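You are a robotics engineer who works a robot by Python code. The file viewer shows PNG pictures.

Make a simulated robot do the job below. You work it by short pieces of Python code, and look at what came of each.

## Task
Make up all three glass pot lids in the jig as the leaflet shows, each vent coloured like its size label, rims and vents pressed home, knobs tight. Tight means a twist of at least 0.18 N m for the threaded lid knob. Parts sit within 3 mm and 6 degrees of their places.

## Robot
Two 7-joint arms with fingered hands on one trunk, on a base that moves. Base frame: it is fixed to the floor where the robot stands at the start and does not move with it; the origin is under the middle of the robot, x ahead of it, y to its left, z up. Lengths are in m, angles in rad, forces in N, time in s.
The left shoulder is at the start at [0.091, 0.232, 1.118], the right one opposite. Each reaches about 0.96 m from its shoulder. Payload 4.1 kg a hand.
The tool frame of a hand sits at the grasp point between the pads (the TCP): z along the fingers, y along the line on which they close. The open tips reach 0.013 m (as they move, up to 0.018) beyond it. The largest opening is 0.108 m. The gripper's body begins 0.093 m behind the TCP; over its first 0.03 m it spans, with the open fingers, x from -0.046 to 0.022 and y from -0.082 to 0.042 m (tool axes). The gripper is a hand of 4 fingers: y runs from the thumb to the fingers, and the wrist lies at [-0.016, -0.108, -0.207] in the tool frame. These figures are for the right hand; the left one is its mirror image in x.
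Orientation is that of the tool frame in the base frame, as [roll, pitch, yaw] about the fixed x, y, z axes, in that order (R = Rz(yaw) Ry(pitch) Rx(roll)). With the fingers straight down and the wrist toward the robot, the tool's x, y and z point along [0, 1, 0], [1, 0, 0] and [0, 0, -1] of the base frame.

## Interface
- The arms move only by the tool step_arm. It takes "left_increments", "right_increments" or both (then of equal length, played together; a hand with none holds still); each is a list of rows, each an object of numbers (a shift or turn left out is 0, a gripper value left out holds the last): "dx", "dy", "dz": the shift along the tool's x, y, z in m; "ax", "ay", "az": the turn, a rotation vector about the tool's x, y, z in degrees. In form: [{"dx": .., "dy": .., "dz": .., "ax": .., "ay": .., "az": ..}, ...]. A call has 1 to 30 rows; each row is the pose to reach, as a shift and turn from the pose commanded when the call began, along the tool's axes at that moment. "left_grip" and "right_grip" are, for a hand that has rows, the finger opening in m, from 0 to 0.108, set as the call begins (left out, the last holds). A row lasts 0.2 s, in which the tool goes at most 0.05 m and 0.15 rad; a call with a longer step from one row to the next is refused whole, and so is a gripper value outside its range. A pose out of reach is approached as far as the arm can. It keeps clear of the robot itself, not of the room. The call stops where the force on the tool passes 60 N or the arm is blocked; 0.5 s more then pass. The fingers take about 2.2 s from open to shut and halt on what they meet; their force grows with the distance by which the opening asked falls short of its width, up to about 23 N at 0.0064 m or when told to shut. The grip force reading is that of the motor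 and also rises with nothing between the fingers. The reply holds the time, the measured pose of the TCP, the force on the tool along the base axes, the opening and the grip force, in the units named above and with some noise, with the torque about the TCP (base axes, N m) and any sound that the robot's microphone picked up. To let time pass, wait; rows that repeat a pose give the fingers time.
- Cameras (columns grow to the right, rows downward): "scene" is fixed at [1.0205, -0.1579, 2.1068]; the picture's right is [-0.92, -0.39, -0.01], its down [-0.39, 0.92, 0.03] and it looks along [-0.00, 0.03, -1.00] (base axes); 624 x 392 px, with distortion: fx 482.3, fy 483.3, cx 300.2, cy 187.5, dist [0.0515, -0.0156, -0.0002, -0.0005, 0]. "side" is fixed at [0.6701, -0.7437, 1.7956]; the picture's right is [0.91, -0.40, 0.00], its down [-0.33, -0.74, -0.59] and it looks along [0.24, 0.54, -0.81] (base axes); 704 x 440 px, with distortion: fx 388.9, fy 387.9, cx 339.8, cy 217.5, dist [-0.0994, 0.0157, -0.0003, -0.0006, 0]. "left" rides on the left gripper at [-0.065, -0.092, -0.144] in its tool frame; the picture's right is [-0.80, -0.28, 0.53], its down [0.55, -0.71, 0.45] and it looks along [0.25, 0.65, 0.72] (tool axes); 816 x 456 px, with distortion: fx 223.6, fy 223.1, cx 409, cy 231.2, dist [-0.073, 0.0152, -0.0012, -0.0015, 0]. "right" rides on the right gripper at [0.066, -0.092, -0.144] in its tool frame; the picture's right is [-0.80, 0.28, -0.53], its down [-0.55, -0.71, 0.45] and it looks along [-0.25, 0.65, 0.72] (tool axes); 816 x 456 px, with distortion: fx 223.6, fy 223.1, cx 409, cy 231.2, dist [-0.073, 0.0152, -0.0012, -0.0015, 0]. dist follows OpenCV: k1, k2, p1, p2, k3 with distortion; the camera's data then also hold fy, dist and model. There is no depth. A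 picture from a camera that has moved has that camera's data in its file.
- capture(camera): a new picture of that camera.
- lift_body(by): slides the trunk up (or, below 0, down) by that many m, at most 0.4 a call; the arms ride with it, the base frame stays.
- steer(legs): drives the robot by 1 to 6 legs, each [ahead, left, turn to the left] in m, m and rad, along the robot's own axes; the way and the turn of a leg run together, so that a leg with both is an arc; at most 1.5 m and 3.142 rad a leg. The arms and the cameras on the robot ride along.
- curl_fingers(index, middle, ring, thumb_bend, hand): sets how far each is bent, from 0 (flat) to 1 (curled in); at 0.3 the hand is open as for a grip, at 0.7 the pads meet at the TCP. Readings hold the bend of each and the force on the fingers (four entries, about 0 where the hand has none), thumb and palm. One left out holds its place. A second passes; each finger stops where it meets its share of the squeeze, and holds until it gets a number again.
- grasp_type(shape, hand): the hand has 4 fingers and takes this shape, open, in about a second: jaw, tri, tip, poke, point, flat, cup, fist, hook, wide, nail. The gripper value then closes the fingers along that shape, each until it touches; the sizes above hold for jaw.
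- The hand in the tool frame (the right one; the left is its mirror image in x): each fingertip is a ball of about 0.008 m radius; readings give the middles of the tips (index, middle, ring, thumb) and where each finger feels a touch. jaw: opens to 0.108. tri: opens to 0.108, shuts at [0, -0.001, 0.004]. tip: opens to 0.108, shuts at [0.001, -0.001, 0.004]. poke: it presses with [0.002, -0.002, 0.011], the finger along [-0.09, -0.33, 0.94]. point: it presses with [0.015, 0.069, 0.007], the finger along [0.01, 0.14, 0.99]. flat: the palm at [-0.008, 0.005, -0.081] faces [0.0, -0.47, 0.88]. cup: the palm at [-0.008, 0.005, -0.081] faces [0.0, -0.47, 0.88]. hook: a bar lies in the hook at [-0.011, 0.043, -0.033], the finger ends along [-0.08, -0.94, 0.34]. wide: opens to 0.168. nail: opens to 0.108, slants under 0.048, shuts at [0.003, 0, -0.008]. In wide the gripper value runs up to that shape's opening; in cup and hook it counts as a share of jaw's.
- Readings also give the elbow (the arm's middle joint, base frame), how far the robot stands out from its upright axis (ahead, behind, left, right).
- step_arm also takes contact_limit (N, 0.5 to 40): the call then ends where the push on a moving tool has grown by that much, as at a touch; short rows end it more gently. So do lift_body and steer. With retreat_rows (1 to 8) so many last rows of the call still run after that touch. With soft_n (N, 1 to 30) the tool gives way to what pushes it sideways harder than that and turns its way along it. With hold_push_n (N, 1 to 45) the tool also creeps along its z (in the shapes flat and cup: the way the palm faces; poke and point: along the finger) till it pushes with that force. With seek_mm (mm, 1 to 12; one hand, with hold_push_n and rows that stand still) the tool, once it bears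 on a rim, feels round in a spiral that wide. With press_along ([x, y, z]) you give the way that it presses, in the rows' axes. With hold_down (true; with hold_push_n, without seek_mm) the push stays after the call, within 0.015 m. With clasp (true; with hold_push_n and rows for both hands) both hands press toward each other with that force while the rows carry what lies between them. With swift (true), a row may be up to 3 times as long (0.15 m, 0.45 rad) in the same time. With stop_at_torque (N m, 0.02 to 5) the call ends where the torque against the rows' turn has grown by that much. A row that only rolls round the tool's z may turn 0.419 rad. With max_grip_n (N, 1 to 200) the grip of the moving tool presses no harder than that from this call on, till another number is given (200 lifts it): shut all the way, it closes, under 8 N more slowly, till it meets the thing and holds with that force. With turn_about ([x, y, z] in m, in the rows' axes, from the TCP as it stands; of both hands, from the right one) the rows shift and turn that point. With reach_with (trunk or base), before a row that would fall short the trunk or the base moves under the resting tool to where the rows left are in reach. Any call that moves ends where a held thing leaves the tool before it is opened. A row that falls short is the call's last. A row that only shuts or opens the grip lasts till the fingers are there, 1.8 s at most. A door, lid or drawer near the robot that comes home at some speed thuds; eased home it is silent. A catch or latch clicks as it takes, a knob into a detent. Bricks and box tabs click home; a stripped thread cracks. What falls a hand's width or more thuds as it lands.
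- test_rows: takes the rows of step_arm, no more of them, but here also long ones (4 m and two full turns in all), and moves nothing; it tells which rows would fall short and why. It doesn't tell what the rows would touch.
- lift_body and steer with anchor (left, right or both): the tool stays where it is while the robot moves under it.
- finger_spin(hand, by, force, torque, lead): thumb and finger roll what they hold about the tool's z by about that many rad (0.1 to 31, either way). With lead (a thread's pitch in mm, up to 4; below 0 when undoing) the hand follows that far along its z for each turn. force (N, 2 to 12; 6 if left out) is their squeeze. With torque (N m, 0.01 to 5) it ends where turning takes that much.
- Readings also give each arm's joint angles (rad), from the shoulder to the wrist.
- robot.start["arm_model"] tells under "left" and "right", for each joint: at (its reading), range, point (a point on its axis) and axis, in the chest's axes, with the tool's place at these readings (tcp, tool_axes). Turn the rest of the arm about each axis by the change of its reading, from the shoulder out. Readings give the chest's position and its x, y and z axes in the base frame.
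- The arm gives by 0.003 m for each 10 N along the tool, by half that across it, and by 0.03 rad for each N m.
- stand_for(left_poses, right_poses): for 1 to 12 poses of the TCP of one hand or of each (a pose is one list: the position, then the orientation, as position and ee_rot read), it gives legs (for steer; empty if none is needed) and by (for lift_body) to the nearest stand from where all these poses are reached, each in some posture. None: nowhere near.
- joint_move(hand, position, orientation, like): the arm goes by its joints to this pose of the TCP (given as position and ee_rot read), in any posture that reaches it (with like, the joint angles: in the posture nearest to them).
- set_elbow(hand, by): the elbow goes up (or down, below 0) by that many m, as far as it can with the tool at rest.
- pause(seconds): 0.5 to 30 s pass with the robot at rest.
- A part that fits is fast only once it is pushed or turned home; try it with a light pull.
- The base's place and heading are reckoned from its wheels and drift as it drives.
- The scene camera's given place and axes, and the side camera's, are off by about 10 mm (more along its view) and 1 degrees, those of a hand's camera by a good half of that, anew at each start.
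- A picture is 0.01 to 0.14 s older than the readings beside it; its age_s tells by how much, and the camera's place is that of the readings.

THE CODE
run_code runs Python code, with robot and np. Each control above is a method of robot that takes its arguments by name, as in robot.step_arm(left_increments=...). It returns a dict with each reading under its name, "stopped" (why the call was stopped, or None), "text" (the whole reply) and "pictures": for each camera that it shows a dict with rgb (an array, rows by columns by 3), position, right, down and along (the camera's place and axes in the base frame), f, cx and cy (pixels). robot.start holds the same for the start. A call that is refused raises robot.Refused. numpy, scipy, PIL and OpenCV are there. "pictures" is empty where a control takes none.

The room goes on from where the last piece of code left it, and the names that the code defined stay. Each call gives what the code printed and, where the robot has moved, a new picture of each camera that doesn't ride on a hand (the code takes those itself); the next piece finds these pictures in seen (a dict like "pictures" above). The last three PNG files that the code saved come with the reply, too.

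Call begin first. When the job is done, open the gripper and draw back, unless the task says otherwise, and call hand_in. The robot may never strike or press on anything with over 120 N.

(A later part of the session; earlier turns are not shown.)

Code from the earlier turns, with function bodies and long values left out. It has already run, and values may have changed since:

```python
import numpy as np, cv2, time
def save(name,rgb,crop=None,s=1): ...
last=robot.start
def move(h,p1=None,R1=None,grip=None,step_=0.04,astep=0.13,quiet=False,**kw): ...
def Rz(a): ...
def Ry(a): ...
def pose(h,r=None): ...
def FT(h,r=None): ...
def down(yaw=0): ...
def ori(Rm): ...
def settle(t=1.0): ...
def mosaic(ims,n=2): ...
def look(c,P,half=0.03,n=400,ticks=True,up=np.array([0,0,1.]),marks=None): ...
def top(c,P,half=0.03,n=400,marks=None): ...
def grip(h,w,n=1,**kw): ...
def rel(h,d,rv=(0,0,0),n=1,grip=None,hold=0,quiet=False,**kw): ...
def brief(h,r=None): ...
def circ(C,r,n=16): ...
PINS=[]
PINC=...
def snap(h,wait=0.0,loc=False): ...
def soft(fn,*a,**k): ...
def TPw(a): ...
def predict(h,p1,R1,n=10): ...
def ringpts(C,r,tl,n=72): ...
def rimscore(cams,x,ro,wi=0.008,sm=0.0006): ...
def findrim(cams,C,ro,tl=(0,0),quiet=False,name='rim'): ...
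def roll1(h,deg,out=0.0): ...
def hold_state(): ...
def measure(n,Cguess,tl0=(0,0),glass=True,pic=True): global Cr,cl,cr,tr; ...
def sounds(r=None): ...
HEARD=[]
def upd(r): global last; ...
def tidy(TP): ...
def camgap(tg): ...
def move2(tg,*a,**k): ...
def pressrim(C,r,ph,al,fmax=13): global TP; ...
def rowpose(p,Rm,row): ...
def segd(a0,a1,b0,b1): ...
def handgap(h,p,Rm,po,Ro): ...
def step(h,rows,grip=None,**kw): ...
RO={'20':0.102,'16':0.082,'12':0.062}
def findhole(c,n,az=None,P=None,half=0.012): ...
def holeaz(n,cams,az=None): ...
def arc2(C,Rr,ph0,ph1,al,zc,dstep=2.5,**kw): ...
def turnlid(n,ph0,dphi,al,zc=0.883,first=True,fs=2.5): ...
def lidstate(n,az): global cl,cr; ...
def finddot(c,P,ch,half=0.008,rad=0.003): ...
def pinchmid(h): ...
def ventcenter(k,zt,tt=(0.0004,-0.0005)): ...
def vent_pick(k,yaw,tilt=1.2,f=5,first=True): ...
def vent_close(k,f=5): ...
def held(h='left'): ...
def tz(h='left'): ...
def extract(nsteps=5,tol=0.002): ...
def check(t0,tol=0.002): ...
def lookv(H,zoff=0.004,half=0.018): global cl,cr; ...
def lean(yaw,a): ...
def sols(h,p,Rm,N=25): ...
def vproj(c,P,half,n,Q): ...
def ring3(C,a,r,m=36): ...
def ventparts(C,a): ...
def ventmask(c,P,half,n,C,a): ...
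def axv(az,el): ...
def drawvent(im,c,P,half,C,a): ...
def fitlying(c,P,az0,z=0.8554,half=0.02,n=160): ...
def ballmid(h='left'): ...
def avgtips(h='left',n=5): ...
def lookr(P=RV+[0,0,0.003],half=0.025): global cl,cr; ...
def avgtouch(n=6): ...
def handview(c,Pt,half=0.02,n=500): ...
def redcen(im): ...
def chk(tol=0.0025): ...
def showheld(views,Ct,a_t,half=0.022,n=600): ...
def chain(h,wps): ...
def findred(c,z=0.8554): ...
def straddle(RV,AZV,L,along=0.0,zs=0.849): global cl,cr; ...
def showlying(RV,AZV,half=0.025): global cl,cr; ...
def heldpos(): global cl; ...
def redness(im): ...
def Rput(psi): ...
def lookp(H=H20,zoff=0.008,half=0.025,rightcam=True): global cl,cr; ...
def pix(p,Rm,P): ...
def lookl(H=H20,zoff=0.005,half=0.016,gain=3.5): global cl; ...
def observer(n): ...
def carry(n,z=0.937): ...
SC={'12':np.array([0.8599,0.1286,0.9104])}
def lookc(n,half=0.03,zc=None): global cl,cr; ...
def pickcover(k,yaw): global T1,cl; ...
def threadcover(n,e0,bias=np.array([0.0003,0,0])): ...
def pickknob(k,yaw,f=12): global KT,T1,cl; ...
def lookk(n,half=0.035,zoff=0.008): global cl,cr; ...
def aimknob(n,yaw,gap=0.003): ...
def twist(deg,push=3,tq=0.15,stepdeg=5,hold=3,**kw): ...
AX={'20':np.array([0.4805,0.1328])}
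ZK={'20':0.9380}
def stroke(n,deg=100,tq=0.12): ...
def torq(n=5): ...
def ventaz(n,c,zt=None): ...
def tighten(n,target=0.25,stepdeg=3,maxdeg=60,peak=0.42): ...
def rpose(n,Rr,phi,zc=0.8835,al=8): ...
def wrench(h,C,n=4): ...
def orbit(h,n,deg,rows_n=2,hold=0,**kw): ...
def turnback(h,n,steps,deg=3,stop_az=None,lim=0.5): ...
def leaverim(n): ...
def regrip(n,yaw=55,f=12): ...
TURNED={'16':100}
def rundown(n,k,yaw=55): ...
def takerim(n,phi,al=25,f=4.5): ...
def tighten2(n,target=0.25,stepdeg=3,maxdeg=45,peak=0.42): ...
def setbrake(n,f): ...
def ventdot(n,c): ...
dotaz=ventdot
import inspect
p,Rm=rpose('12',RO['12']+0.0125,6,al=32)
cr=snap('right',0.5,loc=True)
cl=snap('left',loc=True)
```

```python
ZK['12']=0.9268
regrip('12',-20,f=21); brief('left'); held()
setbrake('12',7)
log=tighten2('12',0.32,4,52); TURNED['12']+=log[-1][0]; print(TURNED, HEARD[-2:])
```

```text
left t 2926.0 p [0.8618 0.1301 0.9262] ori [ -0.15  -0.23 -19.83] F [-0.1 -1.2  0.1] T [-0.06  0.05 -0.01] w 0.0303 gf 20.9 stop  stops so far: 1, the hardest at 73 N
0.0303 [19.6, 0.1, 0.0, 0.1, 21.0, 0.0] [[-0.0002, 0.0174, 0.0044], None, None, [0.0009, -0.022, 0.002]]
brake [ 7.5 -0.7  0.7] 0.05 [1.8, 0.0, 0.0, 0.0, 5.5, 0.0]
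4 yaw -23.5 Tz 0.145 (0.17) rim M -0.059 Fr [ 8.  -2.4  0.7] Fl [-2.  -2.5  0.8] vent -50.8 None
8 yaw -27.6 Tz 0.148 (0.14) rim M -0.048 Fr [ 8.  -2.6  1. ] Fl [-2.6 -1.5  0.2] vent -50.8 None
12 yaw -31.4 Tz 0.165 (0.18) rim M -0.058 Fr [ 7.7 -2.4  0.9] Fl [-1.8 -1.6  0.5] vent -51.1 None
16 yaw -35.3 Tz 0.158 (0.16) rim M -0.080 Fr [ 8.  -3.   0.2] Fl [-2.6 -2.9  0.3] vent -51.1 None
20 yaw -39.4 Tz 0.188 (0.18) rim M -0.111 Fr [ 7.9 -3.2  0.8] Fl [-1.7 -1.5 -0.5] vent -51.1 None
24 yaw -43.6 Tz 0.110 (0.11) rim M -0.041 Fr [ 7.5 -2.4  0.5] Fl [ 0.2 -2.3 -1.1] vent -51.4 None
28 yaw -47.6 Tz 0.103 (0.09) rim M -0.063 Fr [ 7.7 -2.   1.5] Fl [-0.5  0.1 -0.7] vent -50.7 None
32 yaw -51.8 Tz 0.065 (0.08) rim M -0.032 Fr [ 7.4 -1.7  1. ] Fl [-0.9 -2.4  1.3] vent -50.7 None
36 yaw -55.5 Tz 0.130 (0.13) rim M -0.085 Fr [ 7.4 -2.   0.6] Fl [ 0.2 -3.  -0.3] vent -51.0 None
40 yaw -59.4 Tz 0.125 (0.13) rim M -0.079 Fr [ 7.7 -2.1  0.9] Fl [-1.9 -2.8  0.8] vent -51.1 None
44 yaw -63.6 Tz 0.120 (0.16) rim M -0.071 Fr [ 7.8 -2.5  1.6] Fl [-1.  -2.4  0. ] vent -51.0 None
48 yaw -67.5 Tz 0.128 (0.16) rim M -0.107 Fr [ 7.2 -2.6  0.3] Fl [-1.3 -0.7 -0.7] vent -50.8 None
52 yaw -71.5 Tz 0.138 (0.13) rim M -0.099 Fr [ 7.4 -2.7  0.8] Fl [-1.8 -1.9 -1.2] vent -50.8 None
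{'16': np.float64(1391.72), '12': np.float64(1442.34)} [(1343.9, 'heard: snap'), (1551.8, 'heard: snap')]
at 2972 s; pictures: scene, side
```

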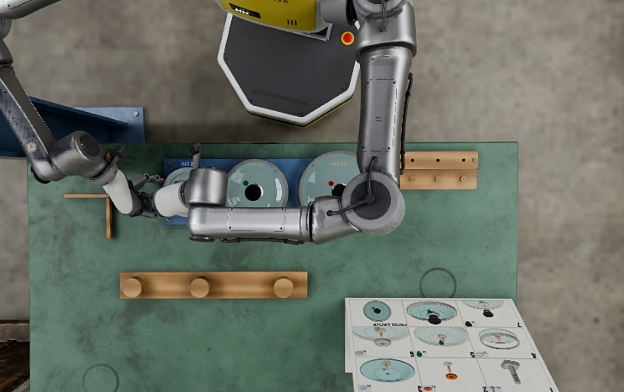

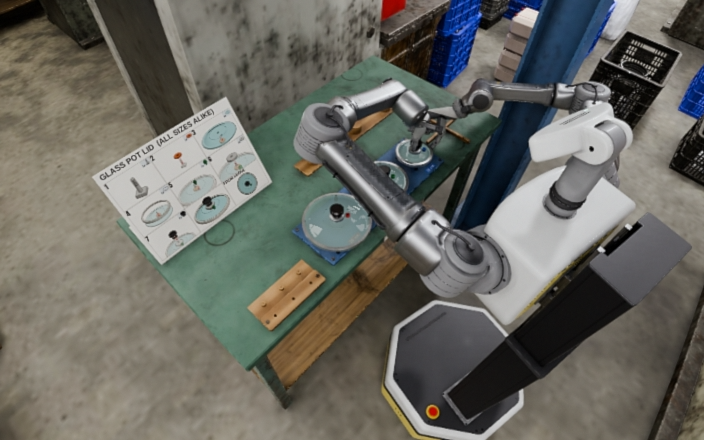

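```python
regrip('12',-20,f=21); brief('left'); held()
setbrake('12',8.5)
log=tighten2('12',0.32,4,52); TURNED['12']+=log[-1][0]; print(TURNED, HEARD[-2:])
```

```text
left t 2978.7 p [0.8595 0.13   0.9261] ori [  0.26  -0.23 -19.72] F [-4.3  1.   0.4] T [ 0.01 -0.01  0.13] w 0.0336 gf 20.6 stop  stops so far: 1, the hardest at 73 N
0.0336 [18.5, 0.0, 0.1, 0.1, 19.1, 0.1] [[-0.0042, 0.0183, 0.0041], None, None, [0.0024, -0.0208, 0.0029]]
brake [ 9.1 -1.5 -0.5] 0.022 [1.8, 0.0, 0.1, 0.1, 7.8, 0.1]
4 yaw -23.8 Tz 0.140 (0.15) rim M -0.045 Fr [ 8.7 -2.5 -0.3] Fl [-1.8 -0.2 -0.1] vent -51.4 None
8 yaw -27.8 Tz 0.143 (0.14) rim M -0.082 Fr [ 9.5 -2.5 -0.5] Fl [-4.   0.2  2.7] vent -51.2 None
12 yaw -31.8 Tz 0.153 (0.19) rim M -0.116 Fr [ 9.  -2.5 -0.7] Fl [-4.1  0.5  2.8] vent -51.4 None
16 yaw -35.8 Tz 0.178 (0.12) rim M -0.144 Fr [ 8.8 -3.1 -1.4] Fl [-3.  -0.4  0.6] vent -50.8 None
20 yaw -40.0 Tz 0.183 (0.19) rim M -0.126 Fr [ 8.7 -2.9 -1.1] Fl [-3.6 -2.   2.7] vent -51.1 None
24 yaw -43.7 Tz 0.185 (0.20) rim M -0.124 Fr [ 9.  -3.  -0.4] Fl [-2.  -1.   3.9] vent -51.5 None
28 yaw -47.6 Tz 0.188 (0.21) rim M -0.143 Fr [ 9.5 -3.1 -0.8] Fl [-4.8 -0.8  2.1] vent -51.3 None
32 yaw -51.6 Tz 0.208 (0.24) rim M -0.118 Fr [ 8.6 -3.  -0.5] Fl [-1.3  0.   3.5] vent -51.3 None
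36 yaw -55.8 Tz 0.198 (0.19) rim M -0.098 Fr [ 8.9 -2.6  0.3] Fl [ 0.4 -2.9  0.5] vent -52.0 None
40 yaw -59.7 Tz 0.223 (0.23) rim M -0.137 Fr [ 8.9 -2.6 -0.7] Fl [-1.9 -3.5  1. ] vent -52.0 None
44 yaw -63.5 Tz 0.270 (0.24) rim M -0.154 Fr [ 9.3 -2.7 -0.9] Fl [-3.2 -4.8  2.4] vent -52.2 None
48 yaw -67.7 Tz 0.268 (0.24) rim M -0.185 Fr [ 8.5 -3.3 -0.1] Fl [-1.5 -3.8 -0.2] vent -52.3 None
52 yaw -71.8 Tz 0.270 (0.27) rim M -0.167 Fr [ 8.2 -3.2  0.1] Fl [-2.7 -4.5  1.2] vent -52.3 None
{'16': np.float64(1391.72), '12': np.float64(1494.34)} [(1343.9, 'heard: snap'), (1551.8, 'heard: snap')]
at 3020 s; pictures: scene, side
```

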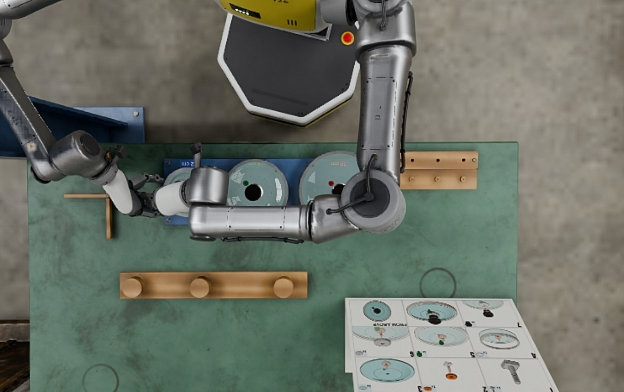

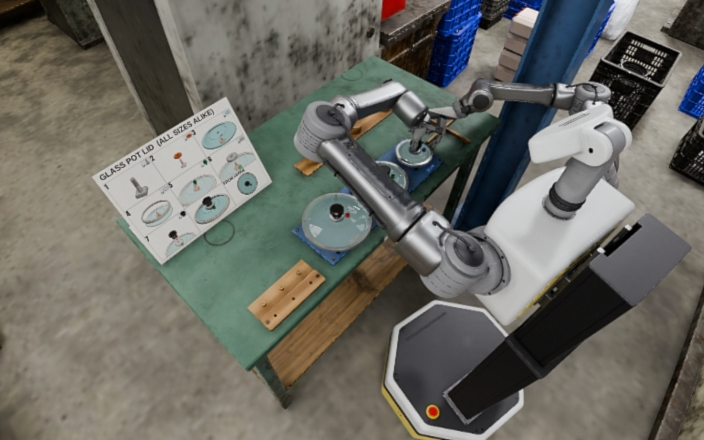

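```python
regrip('12',-22,f=21); brief('left'); held()
setbrake('12',9)
log=tighten2('12',0.325,3,48); TURNED['12']+=log[-1][0]; print(TURNED, HEARD[-2:])
```

```text
left t 3027.1 p [0.8628 0.1303 0.9268] ori [  0.32   0.   -21.9 ] F [-0.5 -0.9  1.1] T [-0.06  0.01 -0.06] w 0.0317 gf 21.1 stop  stops so far: 1, the hardest at 73 N
0.0317 [19.0, 0.0, 0.1, 0.0, 19.6, 0.1] [[0.0011, 0.0172, 0.0038], None, None, [0.001, -0.0228, 0.0027]]
brake [10.6 -1.  -0.6] 0.085 [2.7, 0.0, 0.0, 0.0, 9.2, 0.0]
3 yaw -24.3 Tz 0.118 (0.15) rim M -0.096 Fr [ 9.2 -2.3 -0.8] Fl [-0.5  0.4 -0.4] vent -52.3 None
6 yaw -27.4 Tz 0.140 (0.24) rim M -0.083 Fr [ 9.3 -0.9 -0.9] Fl [ 1.1 -0.3 -0.6] vent -51.2 None
9 yaw -30.2 Tz 0.190 (0.23) rim M -0.136 Fr [ 8.9 -2.4 -0.3] Fl [ 1.4 -0.1 -0.2] vent -53.4 None
12 yaw -34.3 Tz -0.083 (0.28) rim M 0.014 Fr [10.6 -0.8 -0.1] Fl [ 0.6  1.7 -0.2] vent -49.1 None
15 yaw -37.0 Tz -0.075 (-0.02) rim M 0.082 Fr [ 9.2 -0.8  0.7] Fl [2.2 0.8 0.4] vent -52.2 None
18 yaw -39.7 Tz 0.085 (0.09) rim M -0.025 Fr [ 9.1 -2.1  0.2] Fl [0.5 1.5 0.6] vent -52.5 None
21 yaw -42.4 Tz 0.245 (0.25) rim M -0.171 Fr [ 8.5 -3.3  1.3] Fl [4.1 1.1 0.2] vent -53.5 None
24 yaw -46.0 Tz -0.208 (0.29) rim M 0.122 Fr [10.1 -0.3  2.4] Fl [ 6.3 -2.  -0.7] vent -48.8 None
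27 yaw -49.1 Tz 0.007 (0.01) rim M 0.061 Fr [ 8.2 -0.8  0.8] Fl [ 5.7 -2.6 -0.2] vent -52.0 None
30 yaw -51.5 Tz 0.115 (0.12) rim M 0.021 Fr [ 8.2 -0.8  1.7] Fl [ 5.1 -3.5 -0.1] vent -52.6 None
33 yaw -54.2 Tz 0.195 (0.22) rim M -0.064 Fr [ 7.6 -0.8  1.1] Fl [ 1.8 -4.7 -0.2] vent -50.7 None
36 yaw -57.3 Tz 0.315 (0.30) rim M -0.144 Fr [ 8.1 -1.7  1.5] Fl [ 2.  -4.8  0.4] vent -51.0 None
39 yaw -60.5 Tz 0.325 (0.32) rim M -0.180 Fr [ 8.1 -1.7  1.7] Fl [ 1.3 -5.5 -0.9] vent -51.5 None
{'16': np.float64(1391.72), '12': np.float64(1533.34)} [(1343.9, 'heard: snap'), (1551.8, 'heard: snap')]
at 3071 s; pictures: scene, side
```

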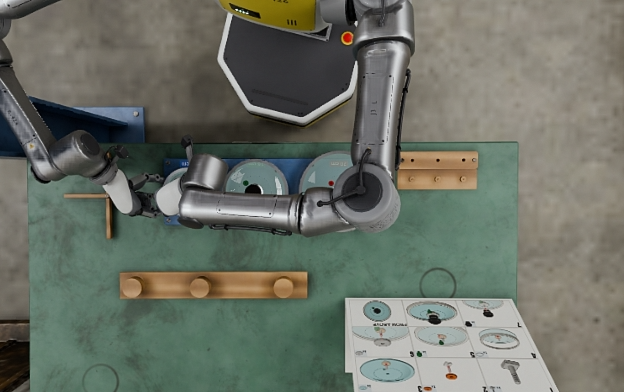

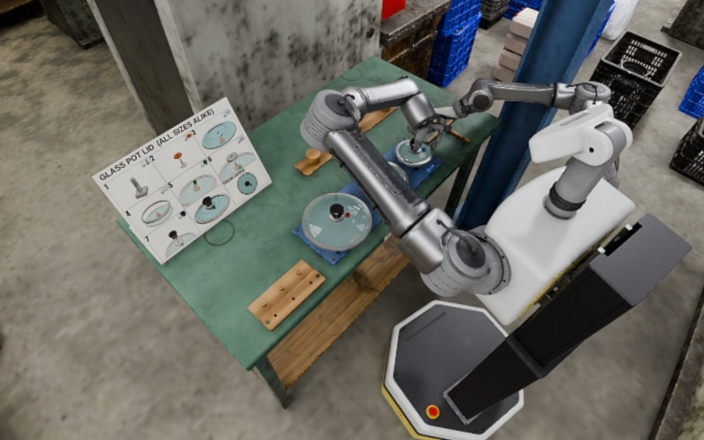

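```python
print(torq(6))
soft(grip,'left',0.056,3)
brief('left'); held()
cr=snap('right',0.5,loc=True); print(dotaz('12',cr))
# ease the brake, then draw away
e=np.r_[pose('right')[0][:2]-AX['12'],0]; e/=np.linalg.norm(e)
for i in range(4):
    soft(rel,'right',e*0.0015,n=2,quiet=True); print(FT('right')[0].round(1))
leaverim('12')
cr=snap('right',0.5,loc=True); cl=snap('left',loc=True); print(dotaz('12',cr),dotaz('12',cl)); brief('right')
save('b.png',mosaic([look(c,np.r_[AX['12'],0.9],0.08,700,marks=np.r_[circ(np.r_[AX['12'],0.889],0.062),circ(np.r_[AX['12'],0.932],0.0175)]) for c in(cl,cr)]))
```

```text
(0.2983333333333334, array([ 1.9738, -5.4553, -0.1   ]))
left t 3077.6 p [0.8641 0.1252 0.9271] ori [  0.26   0.29 -60.75] F [-0.6  0.9 -0.2] T [-0.03  0.03  0.  ] w 0.0578 gf 0.0 stop  stops so far: 1, the hardest at 73 N
0.0578 [0.1, 0.0, 0.1, 0.1, 0.0, 0.0] None
loc right dp [-0.3 -0.3  0.4] dr [ 0.02 -0.03  0.01] n 157 inl 90
(-51.9, 29.5)
[ 5.5 -1.3 -0.1]
[ 3.3 -0.6  0.5]
[ 1.8 -0.4  0.4]
right t 3081.9 p [0.9212 0.1352 0.8877] ori [-0.61 31.91  2.34] F [1.2 0.5 0. ] T [ 0.01  0.01 -0.01] w 0.0536 gf 0.0 stop stopped in row 2 (right hand): the held thing left the tool; the commanded pose is now the measured one stops so far: 1, the hardest at 73 N
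(released)
[1.2 0.5 0. ]
loc right dp [-0.1 -0.1 -0.5] dr [0.02 0.04 0.08] n 182 inl 112
loc left dp [ 0.8 -0.8  0.5] dr [-0.01 -0.03 -0.02] n 75 inl 49
(-49.2, 30.9) (-48.6, 31.2)
right t 3084.2 p [0.9282 0.1386 0.9332] ori [-0.61 31.8   2.34] F [-1.  -0.5 -0.3] T [-0.01  0.    0.  ] w 0.0528 gf 0.3 stop  stops so far: 1, the hardest at 73 N
at 3084 s; pictures: scene, side, b.png
```

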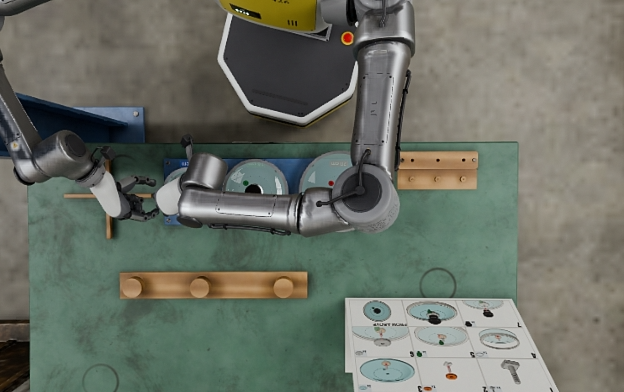

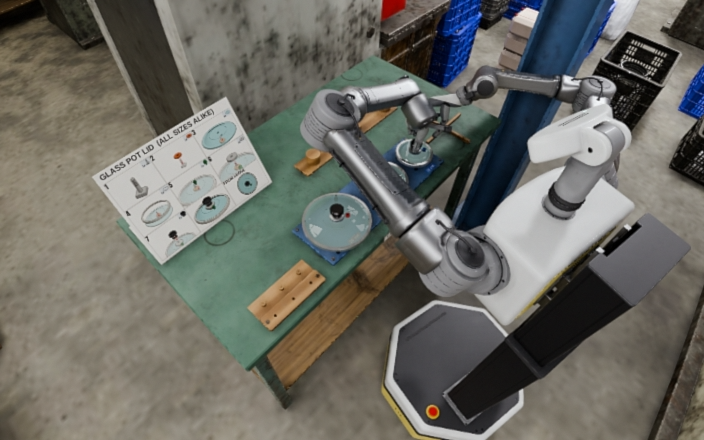

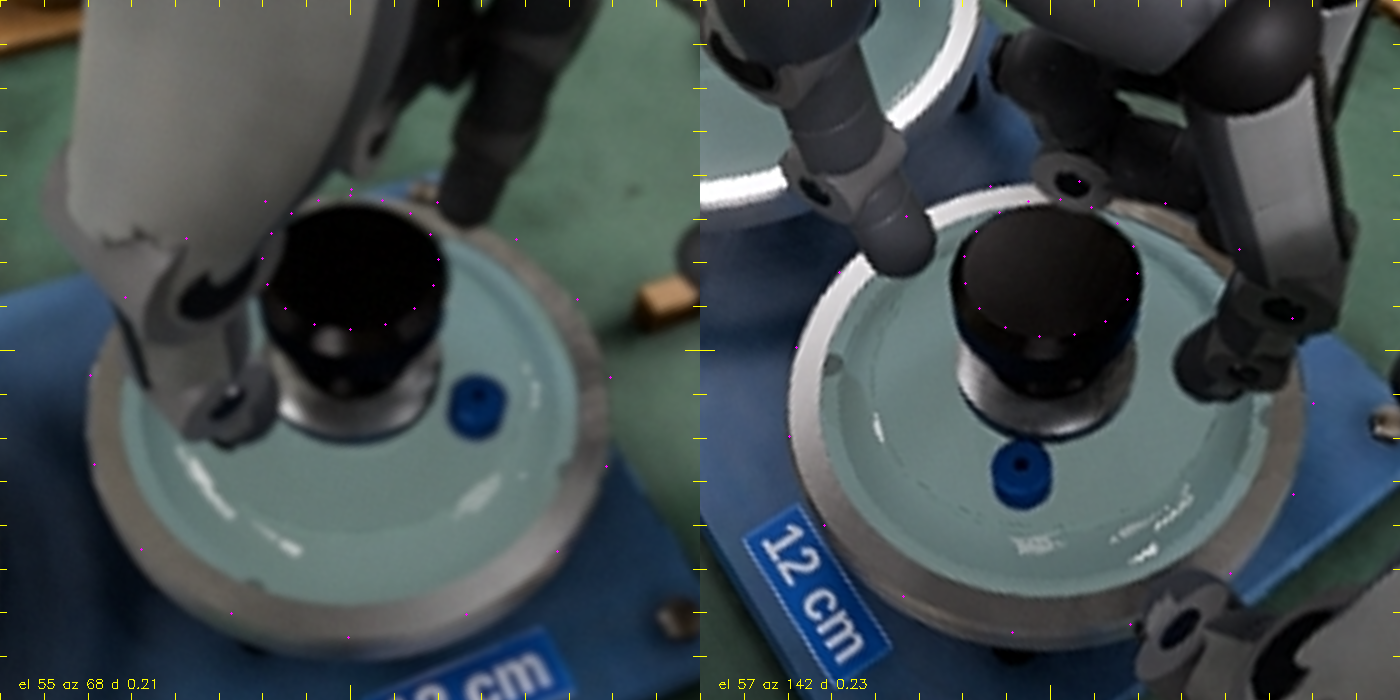

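```python
soft(rel,'right',[0.06,-0.01,0.01],n=3,quiet=True)
soft(grip,'left',0.07,2)
soft(rel,'left',[0,0,0.06],n=5,quiet=True)
brief('left'); brief('right')
cr=snap('right',0.5,loc=True); cl=snap('left',loc=True)
save('a.png',mosaic([look(c,np.r_[AX['12'],0.895],0.075,800) for c in(cl,cr)]))
print(PINS if len(str(PINS))<1500 else type(PINS)); print(PINC)
```

```text
left t 3087.8 p [0.8627 0.1266 0.9844] ori [  0.21   0.17 -60.64] F [ 0.5 -1.  -0.3] T [ 0.03 -0.01  0.  ] w 0.0706 gf 0.1 stop  stops so far: 1, the hardest at 73 N
right t 3087.8 p [0.9891 0.1258 0.9421] ori [-0.72 31.91  2.28] F [0.1 0.2 0.2] T [0.02 0.   0.02] w 0.0528 gf 0.1 stop  stops so far: 1, the hardest at 73 N
loc right dp [ 0.5  1.2 -0.2] dr [ 0.05 -0.02  0.  ] n 208 inl 114
loc left dp [ 0.3 -0.2 -0. ] dr [-0.01 -0.01  0.  ] n 82 inl 45
<class 'list'>
[array([0.4124, 0.0659, 0.    ]), array([0.4139, 0.1996, 0.    ]), array([0.5461, 0.0644, 0.    ]), array([0.5476, 0.1981, 0.    ]), array([0.6367, 0.0776, 0.    ]), array([0.6379, 0.183 , 0.    ]), array([0.7421, 0.0764, 0.    ]), array([0.7433, 0.1818, 0.    ]), array([0.8207, 0.0897, 0.    ]), array([0.8216, 0.1668, 0.    ]), array([0.8978, 0.0888, 0.    ]), array([0.8987, 0.1659, 0.    ])]
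at 3088 s; pictures: scene, side, a.png
```

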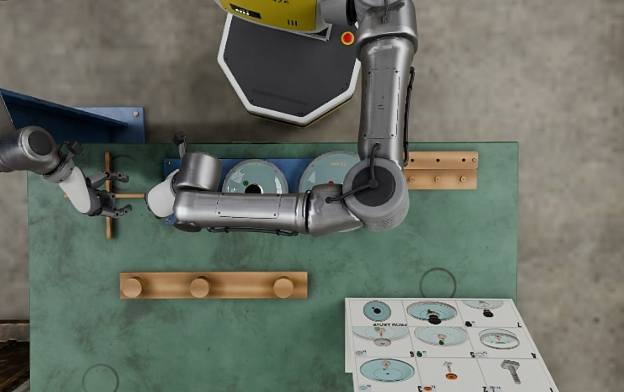

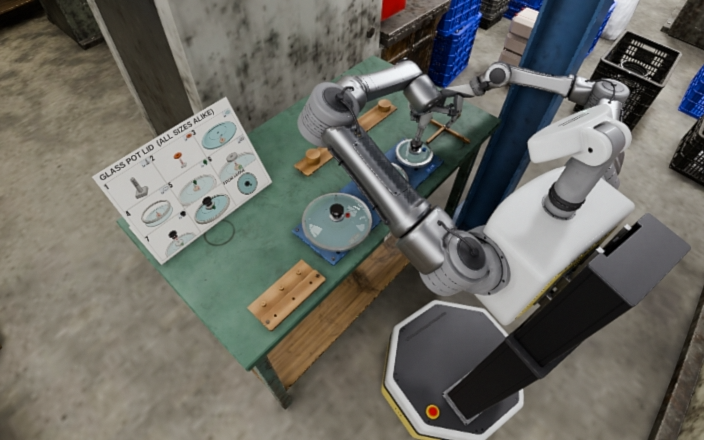

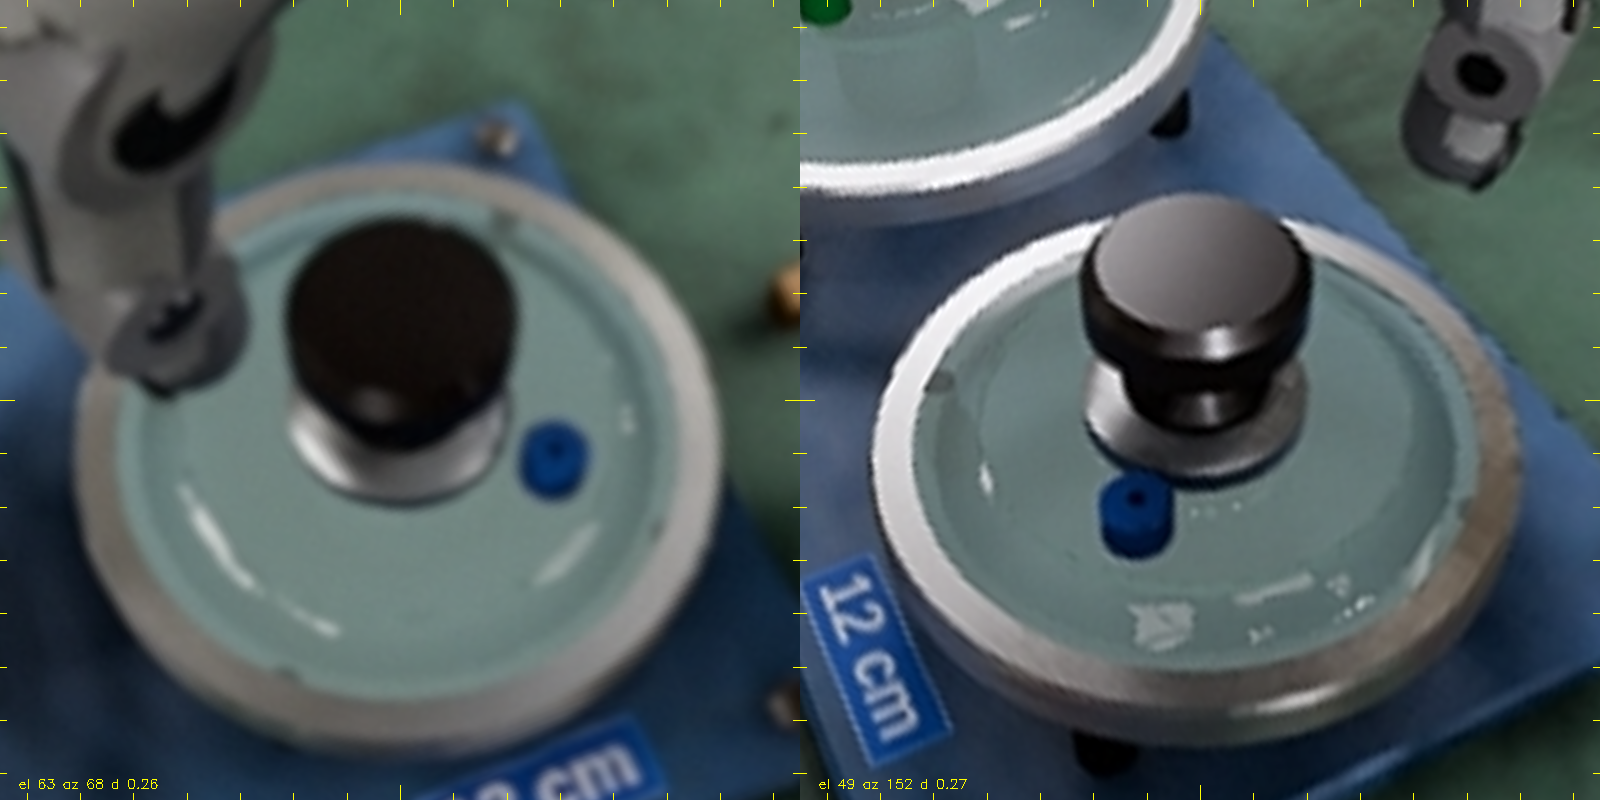

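```python
print(chain('left',[(np.array([0.80,0.15,1.0]),down(-20)),(np.array([0.69,0.19,0.985]),down(-10)),(np.array([0.48,0.19,0.99]),down(0))]))
move('left',np.array([0.80,0.15,1.0]),down(-20),quiet=True)
V={}
move('left',np.array([0.69,0.20,0.985]),down(-10),quiet=True); V['16l']=snap('left',0.5,loc=True)
move('left',np.array([0.48,0.20,0.99]),down(0),quiet=True); V['20l']=snap('left',0.5,loc=True)
ims=[]
for n,k in (('16','16l'),('20','20l')):
    c=V[k]; print(n,dotaz(n,c))
    ims.append(look(c,np.r_[AX[n],0.895],RO[n]*1.2,800))
save('a.png',mosaic(ims))
```

```text
[0.8  0.15 1.  ] [ 2.04  0.65 -1.7   1.77 -1.77  1.13 -1.58] margin 0.73 elbow [0.45 0.1  1.34] wrist [0.75 0.05 1.21]
[0.69  0.19  0.985] [ 2.    0.87 -1.79  1.92 -1.84  1.14 -1.5 ] margin 0.59 elbow [0.36 0.09 1.34] wrist [0.66 0.09 1.19]
[0.48 0.19 0.99] [ 2.03  1.43 -1.92  2.2  -1.9   1.13 -1.63] margin 0.32 elbow [0.17 0.01 1.33] wrist [0.46 0.08 1.2 ]
True
loc left dp [0.6 0.  0.8] dr [-0.   -0.02  0.05] n 136 inl 63
loc left dp [-0.1 -0.1 -0.1] dr [-0.01 -0.    0.05] n 97 inl 63
16 (-49.7, 30.9)
20 (-47.7, 30.6)
at 3095 s; pictures: scene, side, a.png
```

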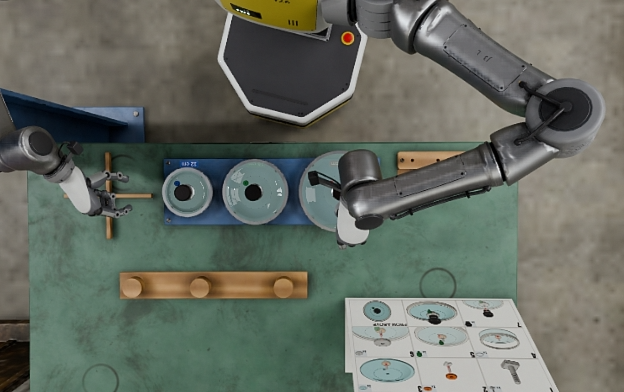

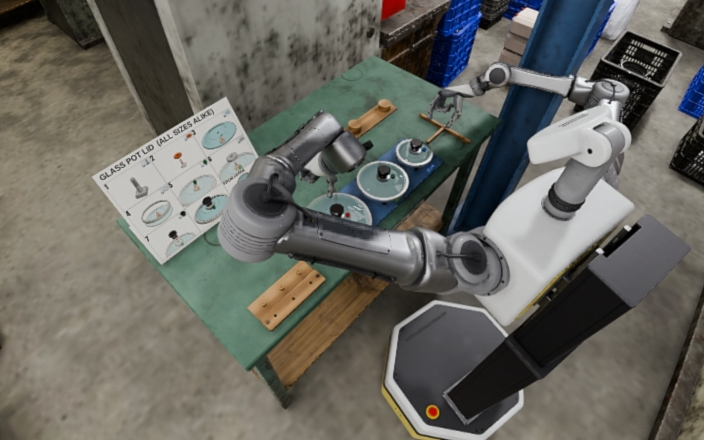

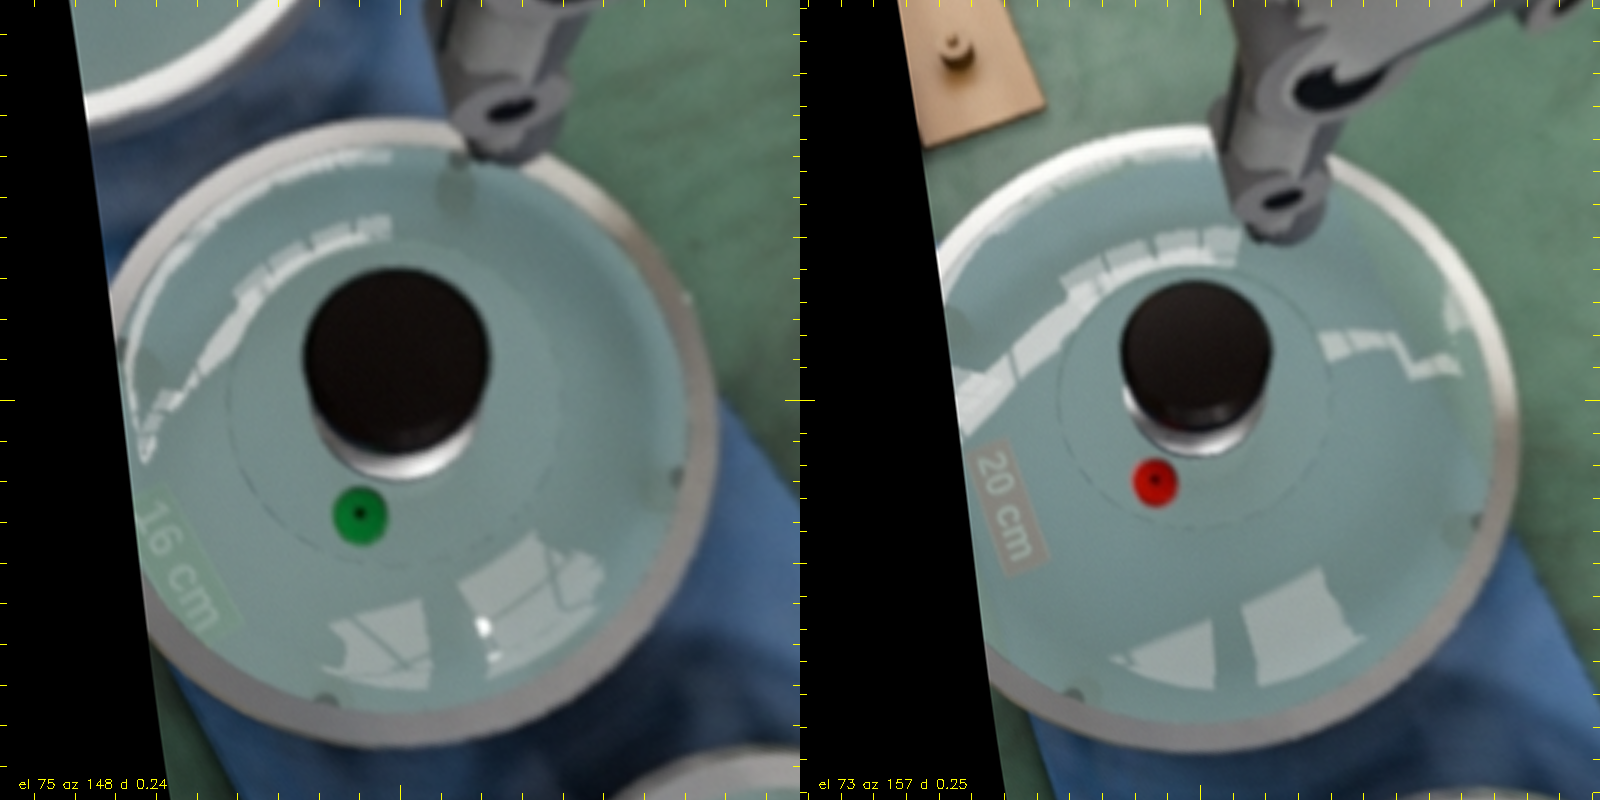

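```python
print(chain('left',[(np.array([0.42,0.19,1.04]),down(0)),(np.array([0.24,0.16,1.04]),down(10))]))
move('left',np.array([0.42,0.19,1.04]),down(0),quiet=True); move('left',np.array([0.24,0.16,1.04]),down(10),quiet=True)
ims=[];ims2=[]
for n in ('12','16','20'):
    observer(n); c=snap('right',0.5,loc=True); V[n+'r']=c; print(n,dotaz(n,c))
    ims.append(look(c,np.r_[AX[n],0.895],RO[n]*1.15,640,marks=circ(np.r_[AX[n],0.889],RO[n]-0.001)))
    ims2.append(look(c,np.r_[AX[n],SC[n][2]-0.003],0.04,640))
save('a.png',mosaic(ims)); save('b.png',mosaic(ims2))
```

```text
[0.42 0.19 1.04] [ 2.12  1.64 -1.92  2.16 -1.77  1.16 -1.91] margin 0.35 elbow [ 0.11 -0.06  1.32] wrist [0.4  0.08 1.25]
[0.24 0.16 1.04] [ 2.13  2.14 -1.92  2.13 -1.77  1.25 -2.31] margin 0.33 elbow [ 0.03 -0.2   1.22] wrist [0.24 0.05 1.25]
True
right t 3100.1 p [1.0851 0.1072 0.9443] ori [  0.21  24.98 -14.73] F [ 0.  -0.7 -0.1] T [0.03 0.01 0.  ] w 0.0528 gf 0.1 stop  stops so far: 1, the hardest at 73 N
loc right dp [0.8 0.6 0.6] dr [ 0.03 -0.   -0.04] n 110 inl 64
12 (-48.7, 30.9)
right t 3103.9 p [0.9124 0.1502 0.9495] ori [ 0.26 25.38 -0.12] F [0.5 0.3 0.2] T [ 0.01 -0.04 -0.02] w 0.0528 gf 0.1 stop  stops so far: 1, the hardest at 73 N
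loc right dp [-0.6  0.5  0.4] dr [0.03 0.01 0.03] n 205 inl 128
16 (-50.3, 30.4)
right t 3107.6 p [0.7097 0.1503 0.9526] ori [ 0.09 25.04 -0.12] F [-0.2 -0.8  0. ] T [-0.03 -0.02 -0.03] w 0.0528 gf 0.1 stop  stops so far: 1, the hardest at 73 N
loc right dp [ 0.4  0.5 -0. ] dr [0.03 0.03 0.06] n 174 inl 95
20 (-47.9, 30.7)
at 3108 s; pictures: scene, side, a.png, b.png
```

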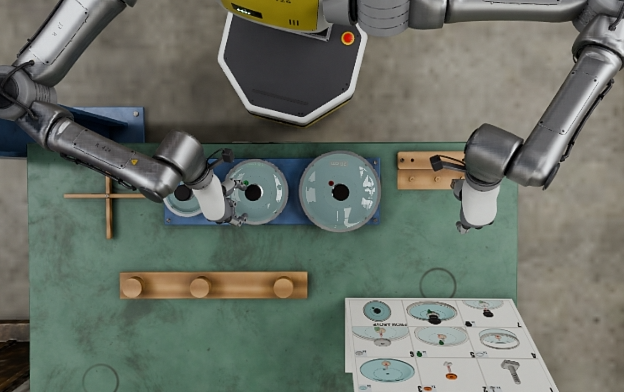

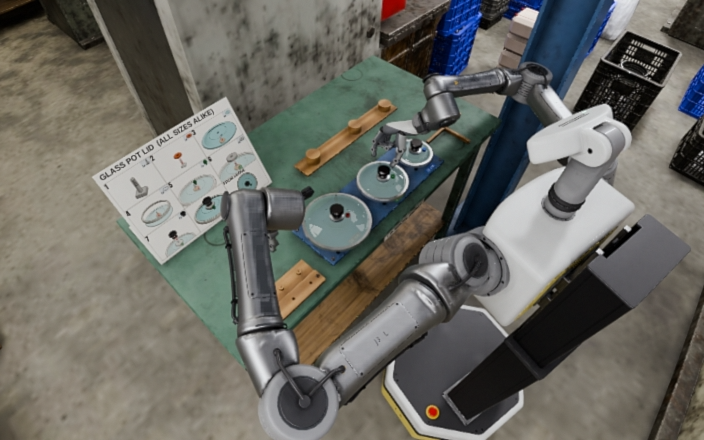

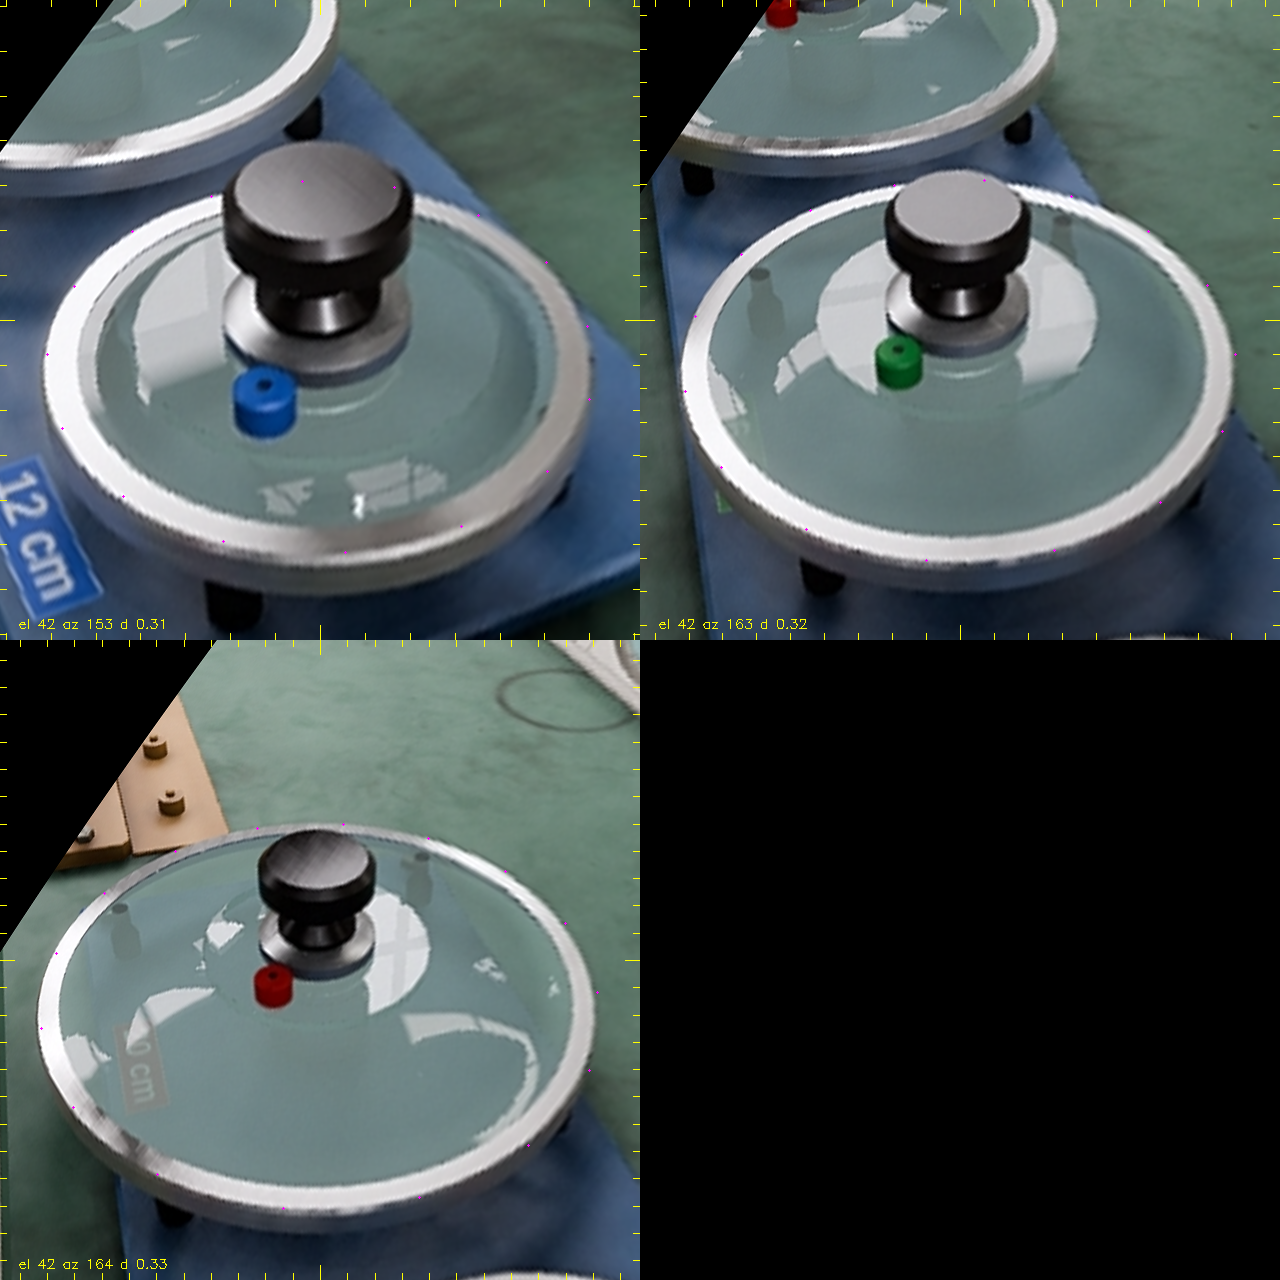

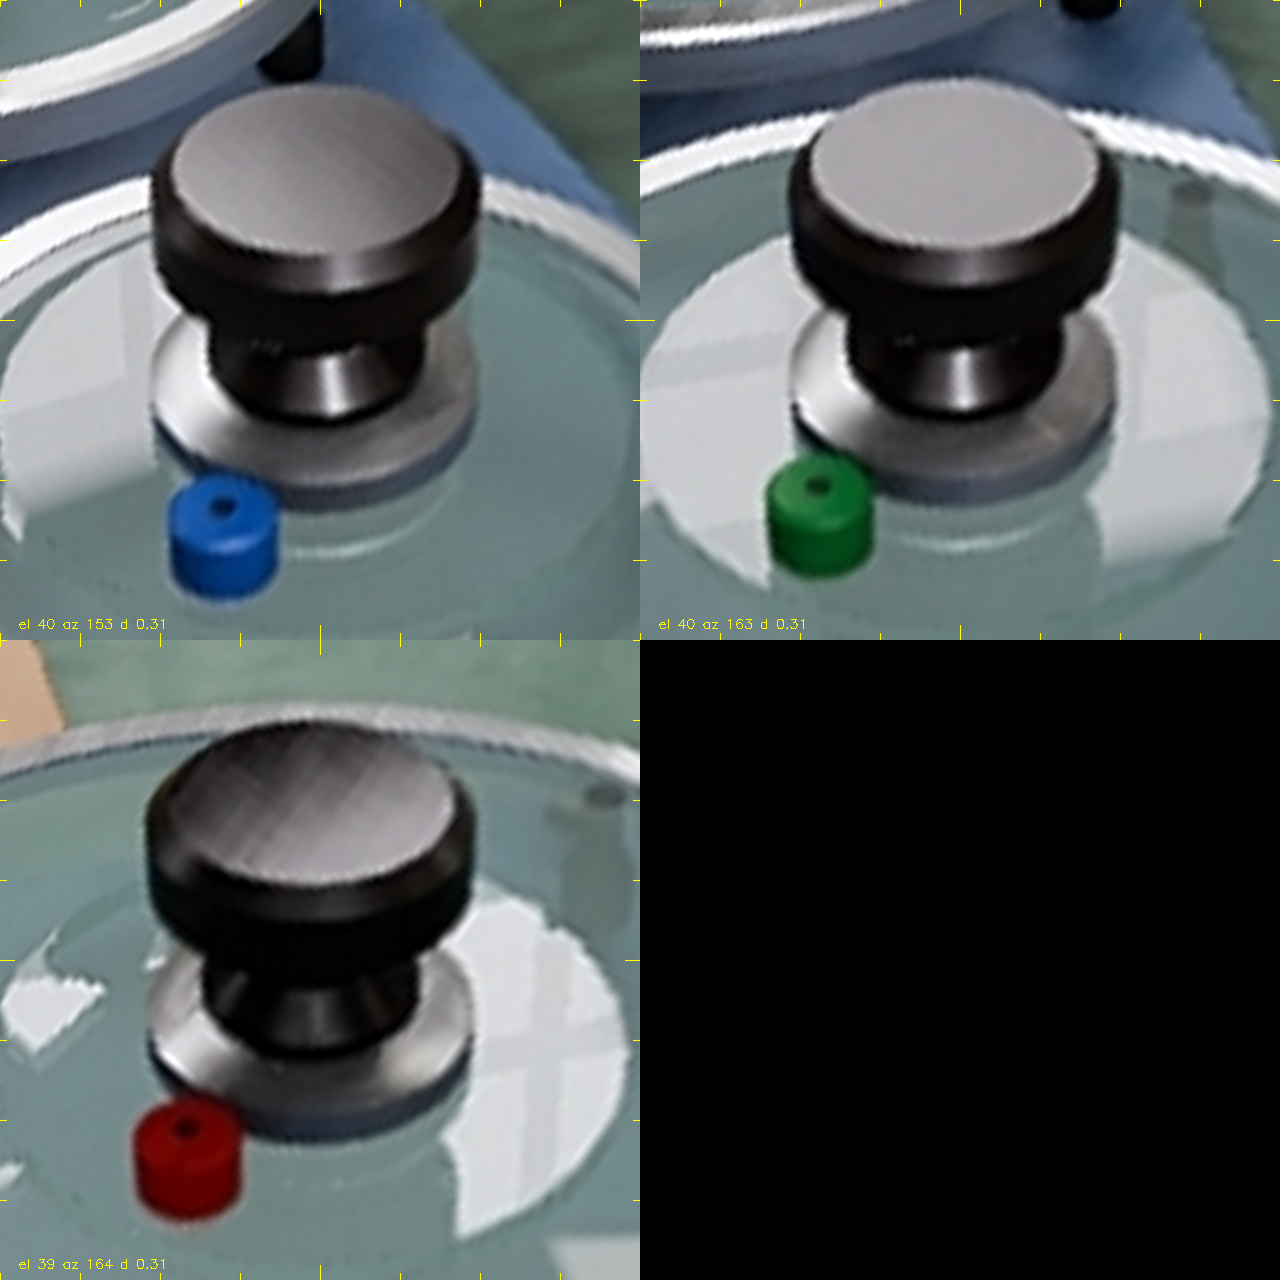

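```python
Rm=Ry(15)@down(0)
wp=[(np.array([0.72,0.15,1.03]),Ry(25)@down(0)),(np.array([1.04,0.12,1.04]),Rz(-15)@Rm)]
if chain('right',wp):
    for p,Rr in wp: move('right',p,Rr,quiet=True)
soft(grip,'right',0.1,5); soft(grip,'left',0.1,5)
settle(2.0); brief('left'); brief('right'); print(HEARD)
c=robot.capture(camera='scene')['pictures']['scene']; s=robot.capture(camera='side')['pictures']['side']
from PIL import Image
a=Image.fromarray(np.asarray(robot.start['pictures']['scene']['rgb']).astype('uint8')).resize((1248,784),Image.LANCZOS); b=Image.fromarray(np.asarray(c['rgb']).astype('uint8')).resize((1248,784),Image.LANCZOS)
a.save('a.png'); b.save('b.png')
```

```text
[0.72 0.15 1.03] [ 1.41  0.89 -1.01  1.94 -1.88  1.13 -1.85] margin 0.54 elbow [ 1.13 -0.09  1.17] wrist [0.82 0.04 1.21]
[1.04 0.12 1.04] [ 1.18  1.51 -0.94  1.84 -1.61  1.03 -2.37] margin 0.54 elbow [ 1.23 -0.3   1.21] wrist [ 1.08 -0.    1.24]
left t 3117.1 p [0.2384 0.1583 1.0384] ori [0.21 0.29 9.9 ] F [ 0.3 -0.6  0.3] T [0.   0.   0.01] w 0.1024 gf 0.0 stop  stops so far: 1, the hardest at 73 N
right t 3117.1 p [1.0403 0.1184 1.0413] ori [ -0.15  15.01 -14.62] F [ 0.5 -0.3 -0.2] T [0.   0.01 0.  ] w 0.1011 gf 0.2 stop  stops so far: 1, the hardest at 73 N
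[(952.4, 'heard: snap'), (1011.0, 'heard: snap'), (1285.5, 'heard: snap'), (1343.9, 'heard: snap'), (1551.8, 'heard: snap')]
at 3117 s; pictures: scene, side, a.png, b.png
```

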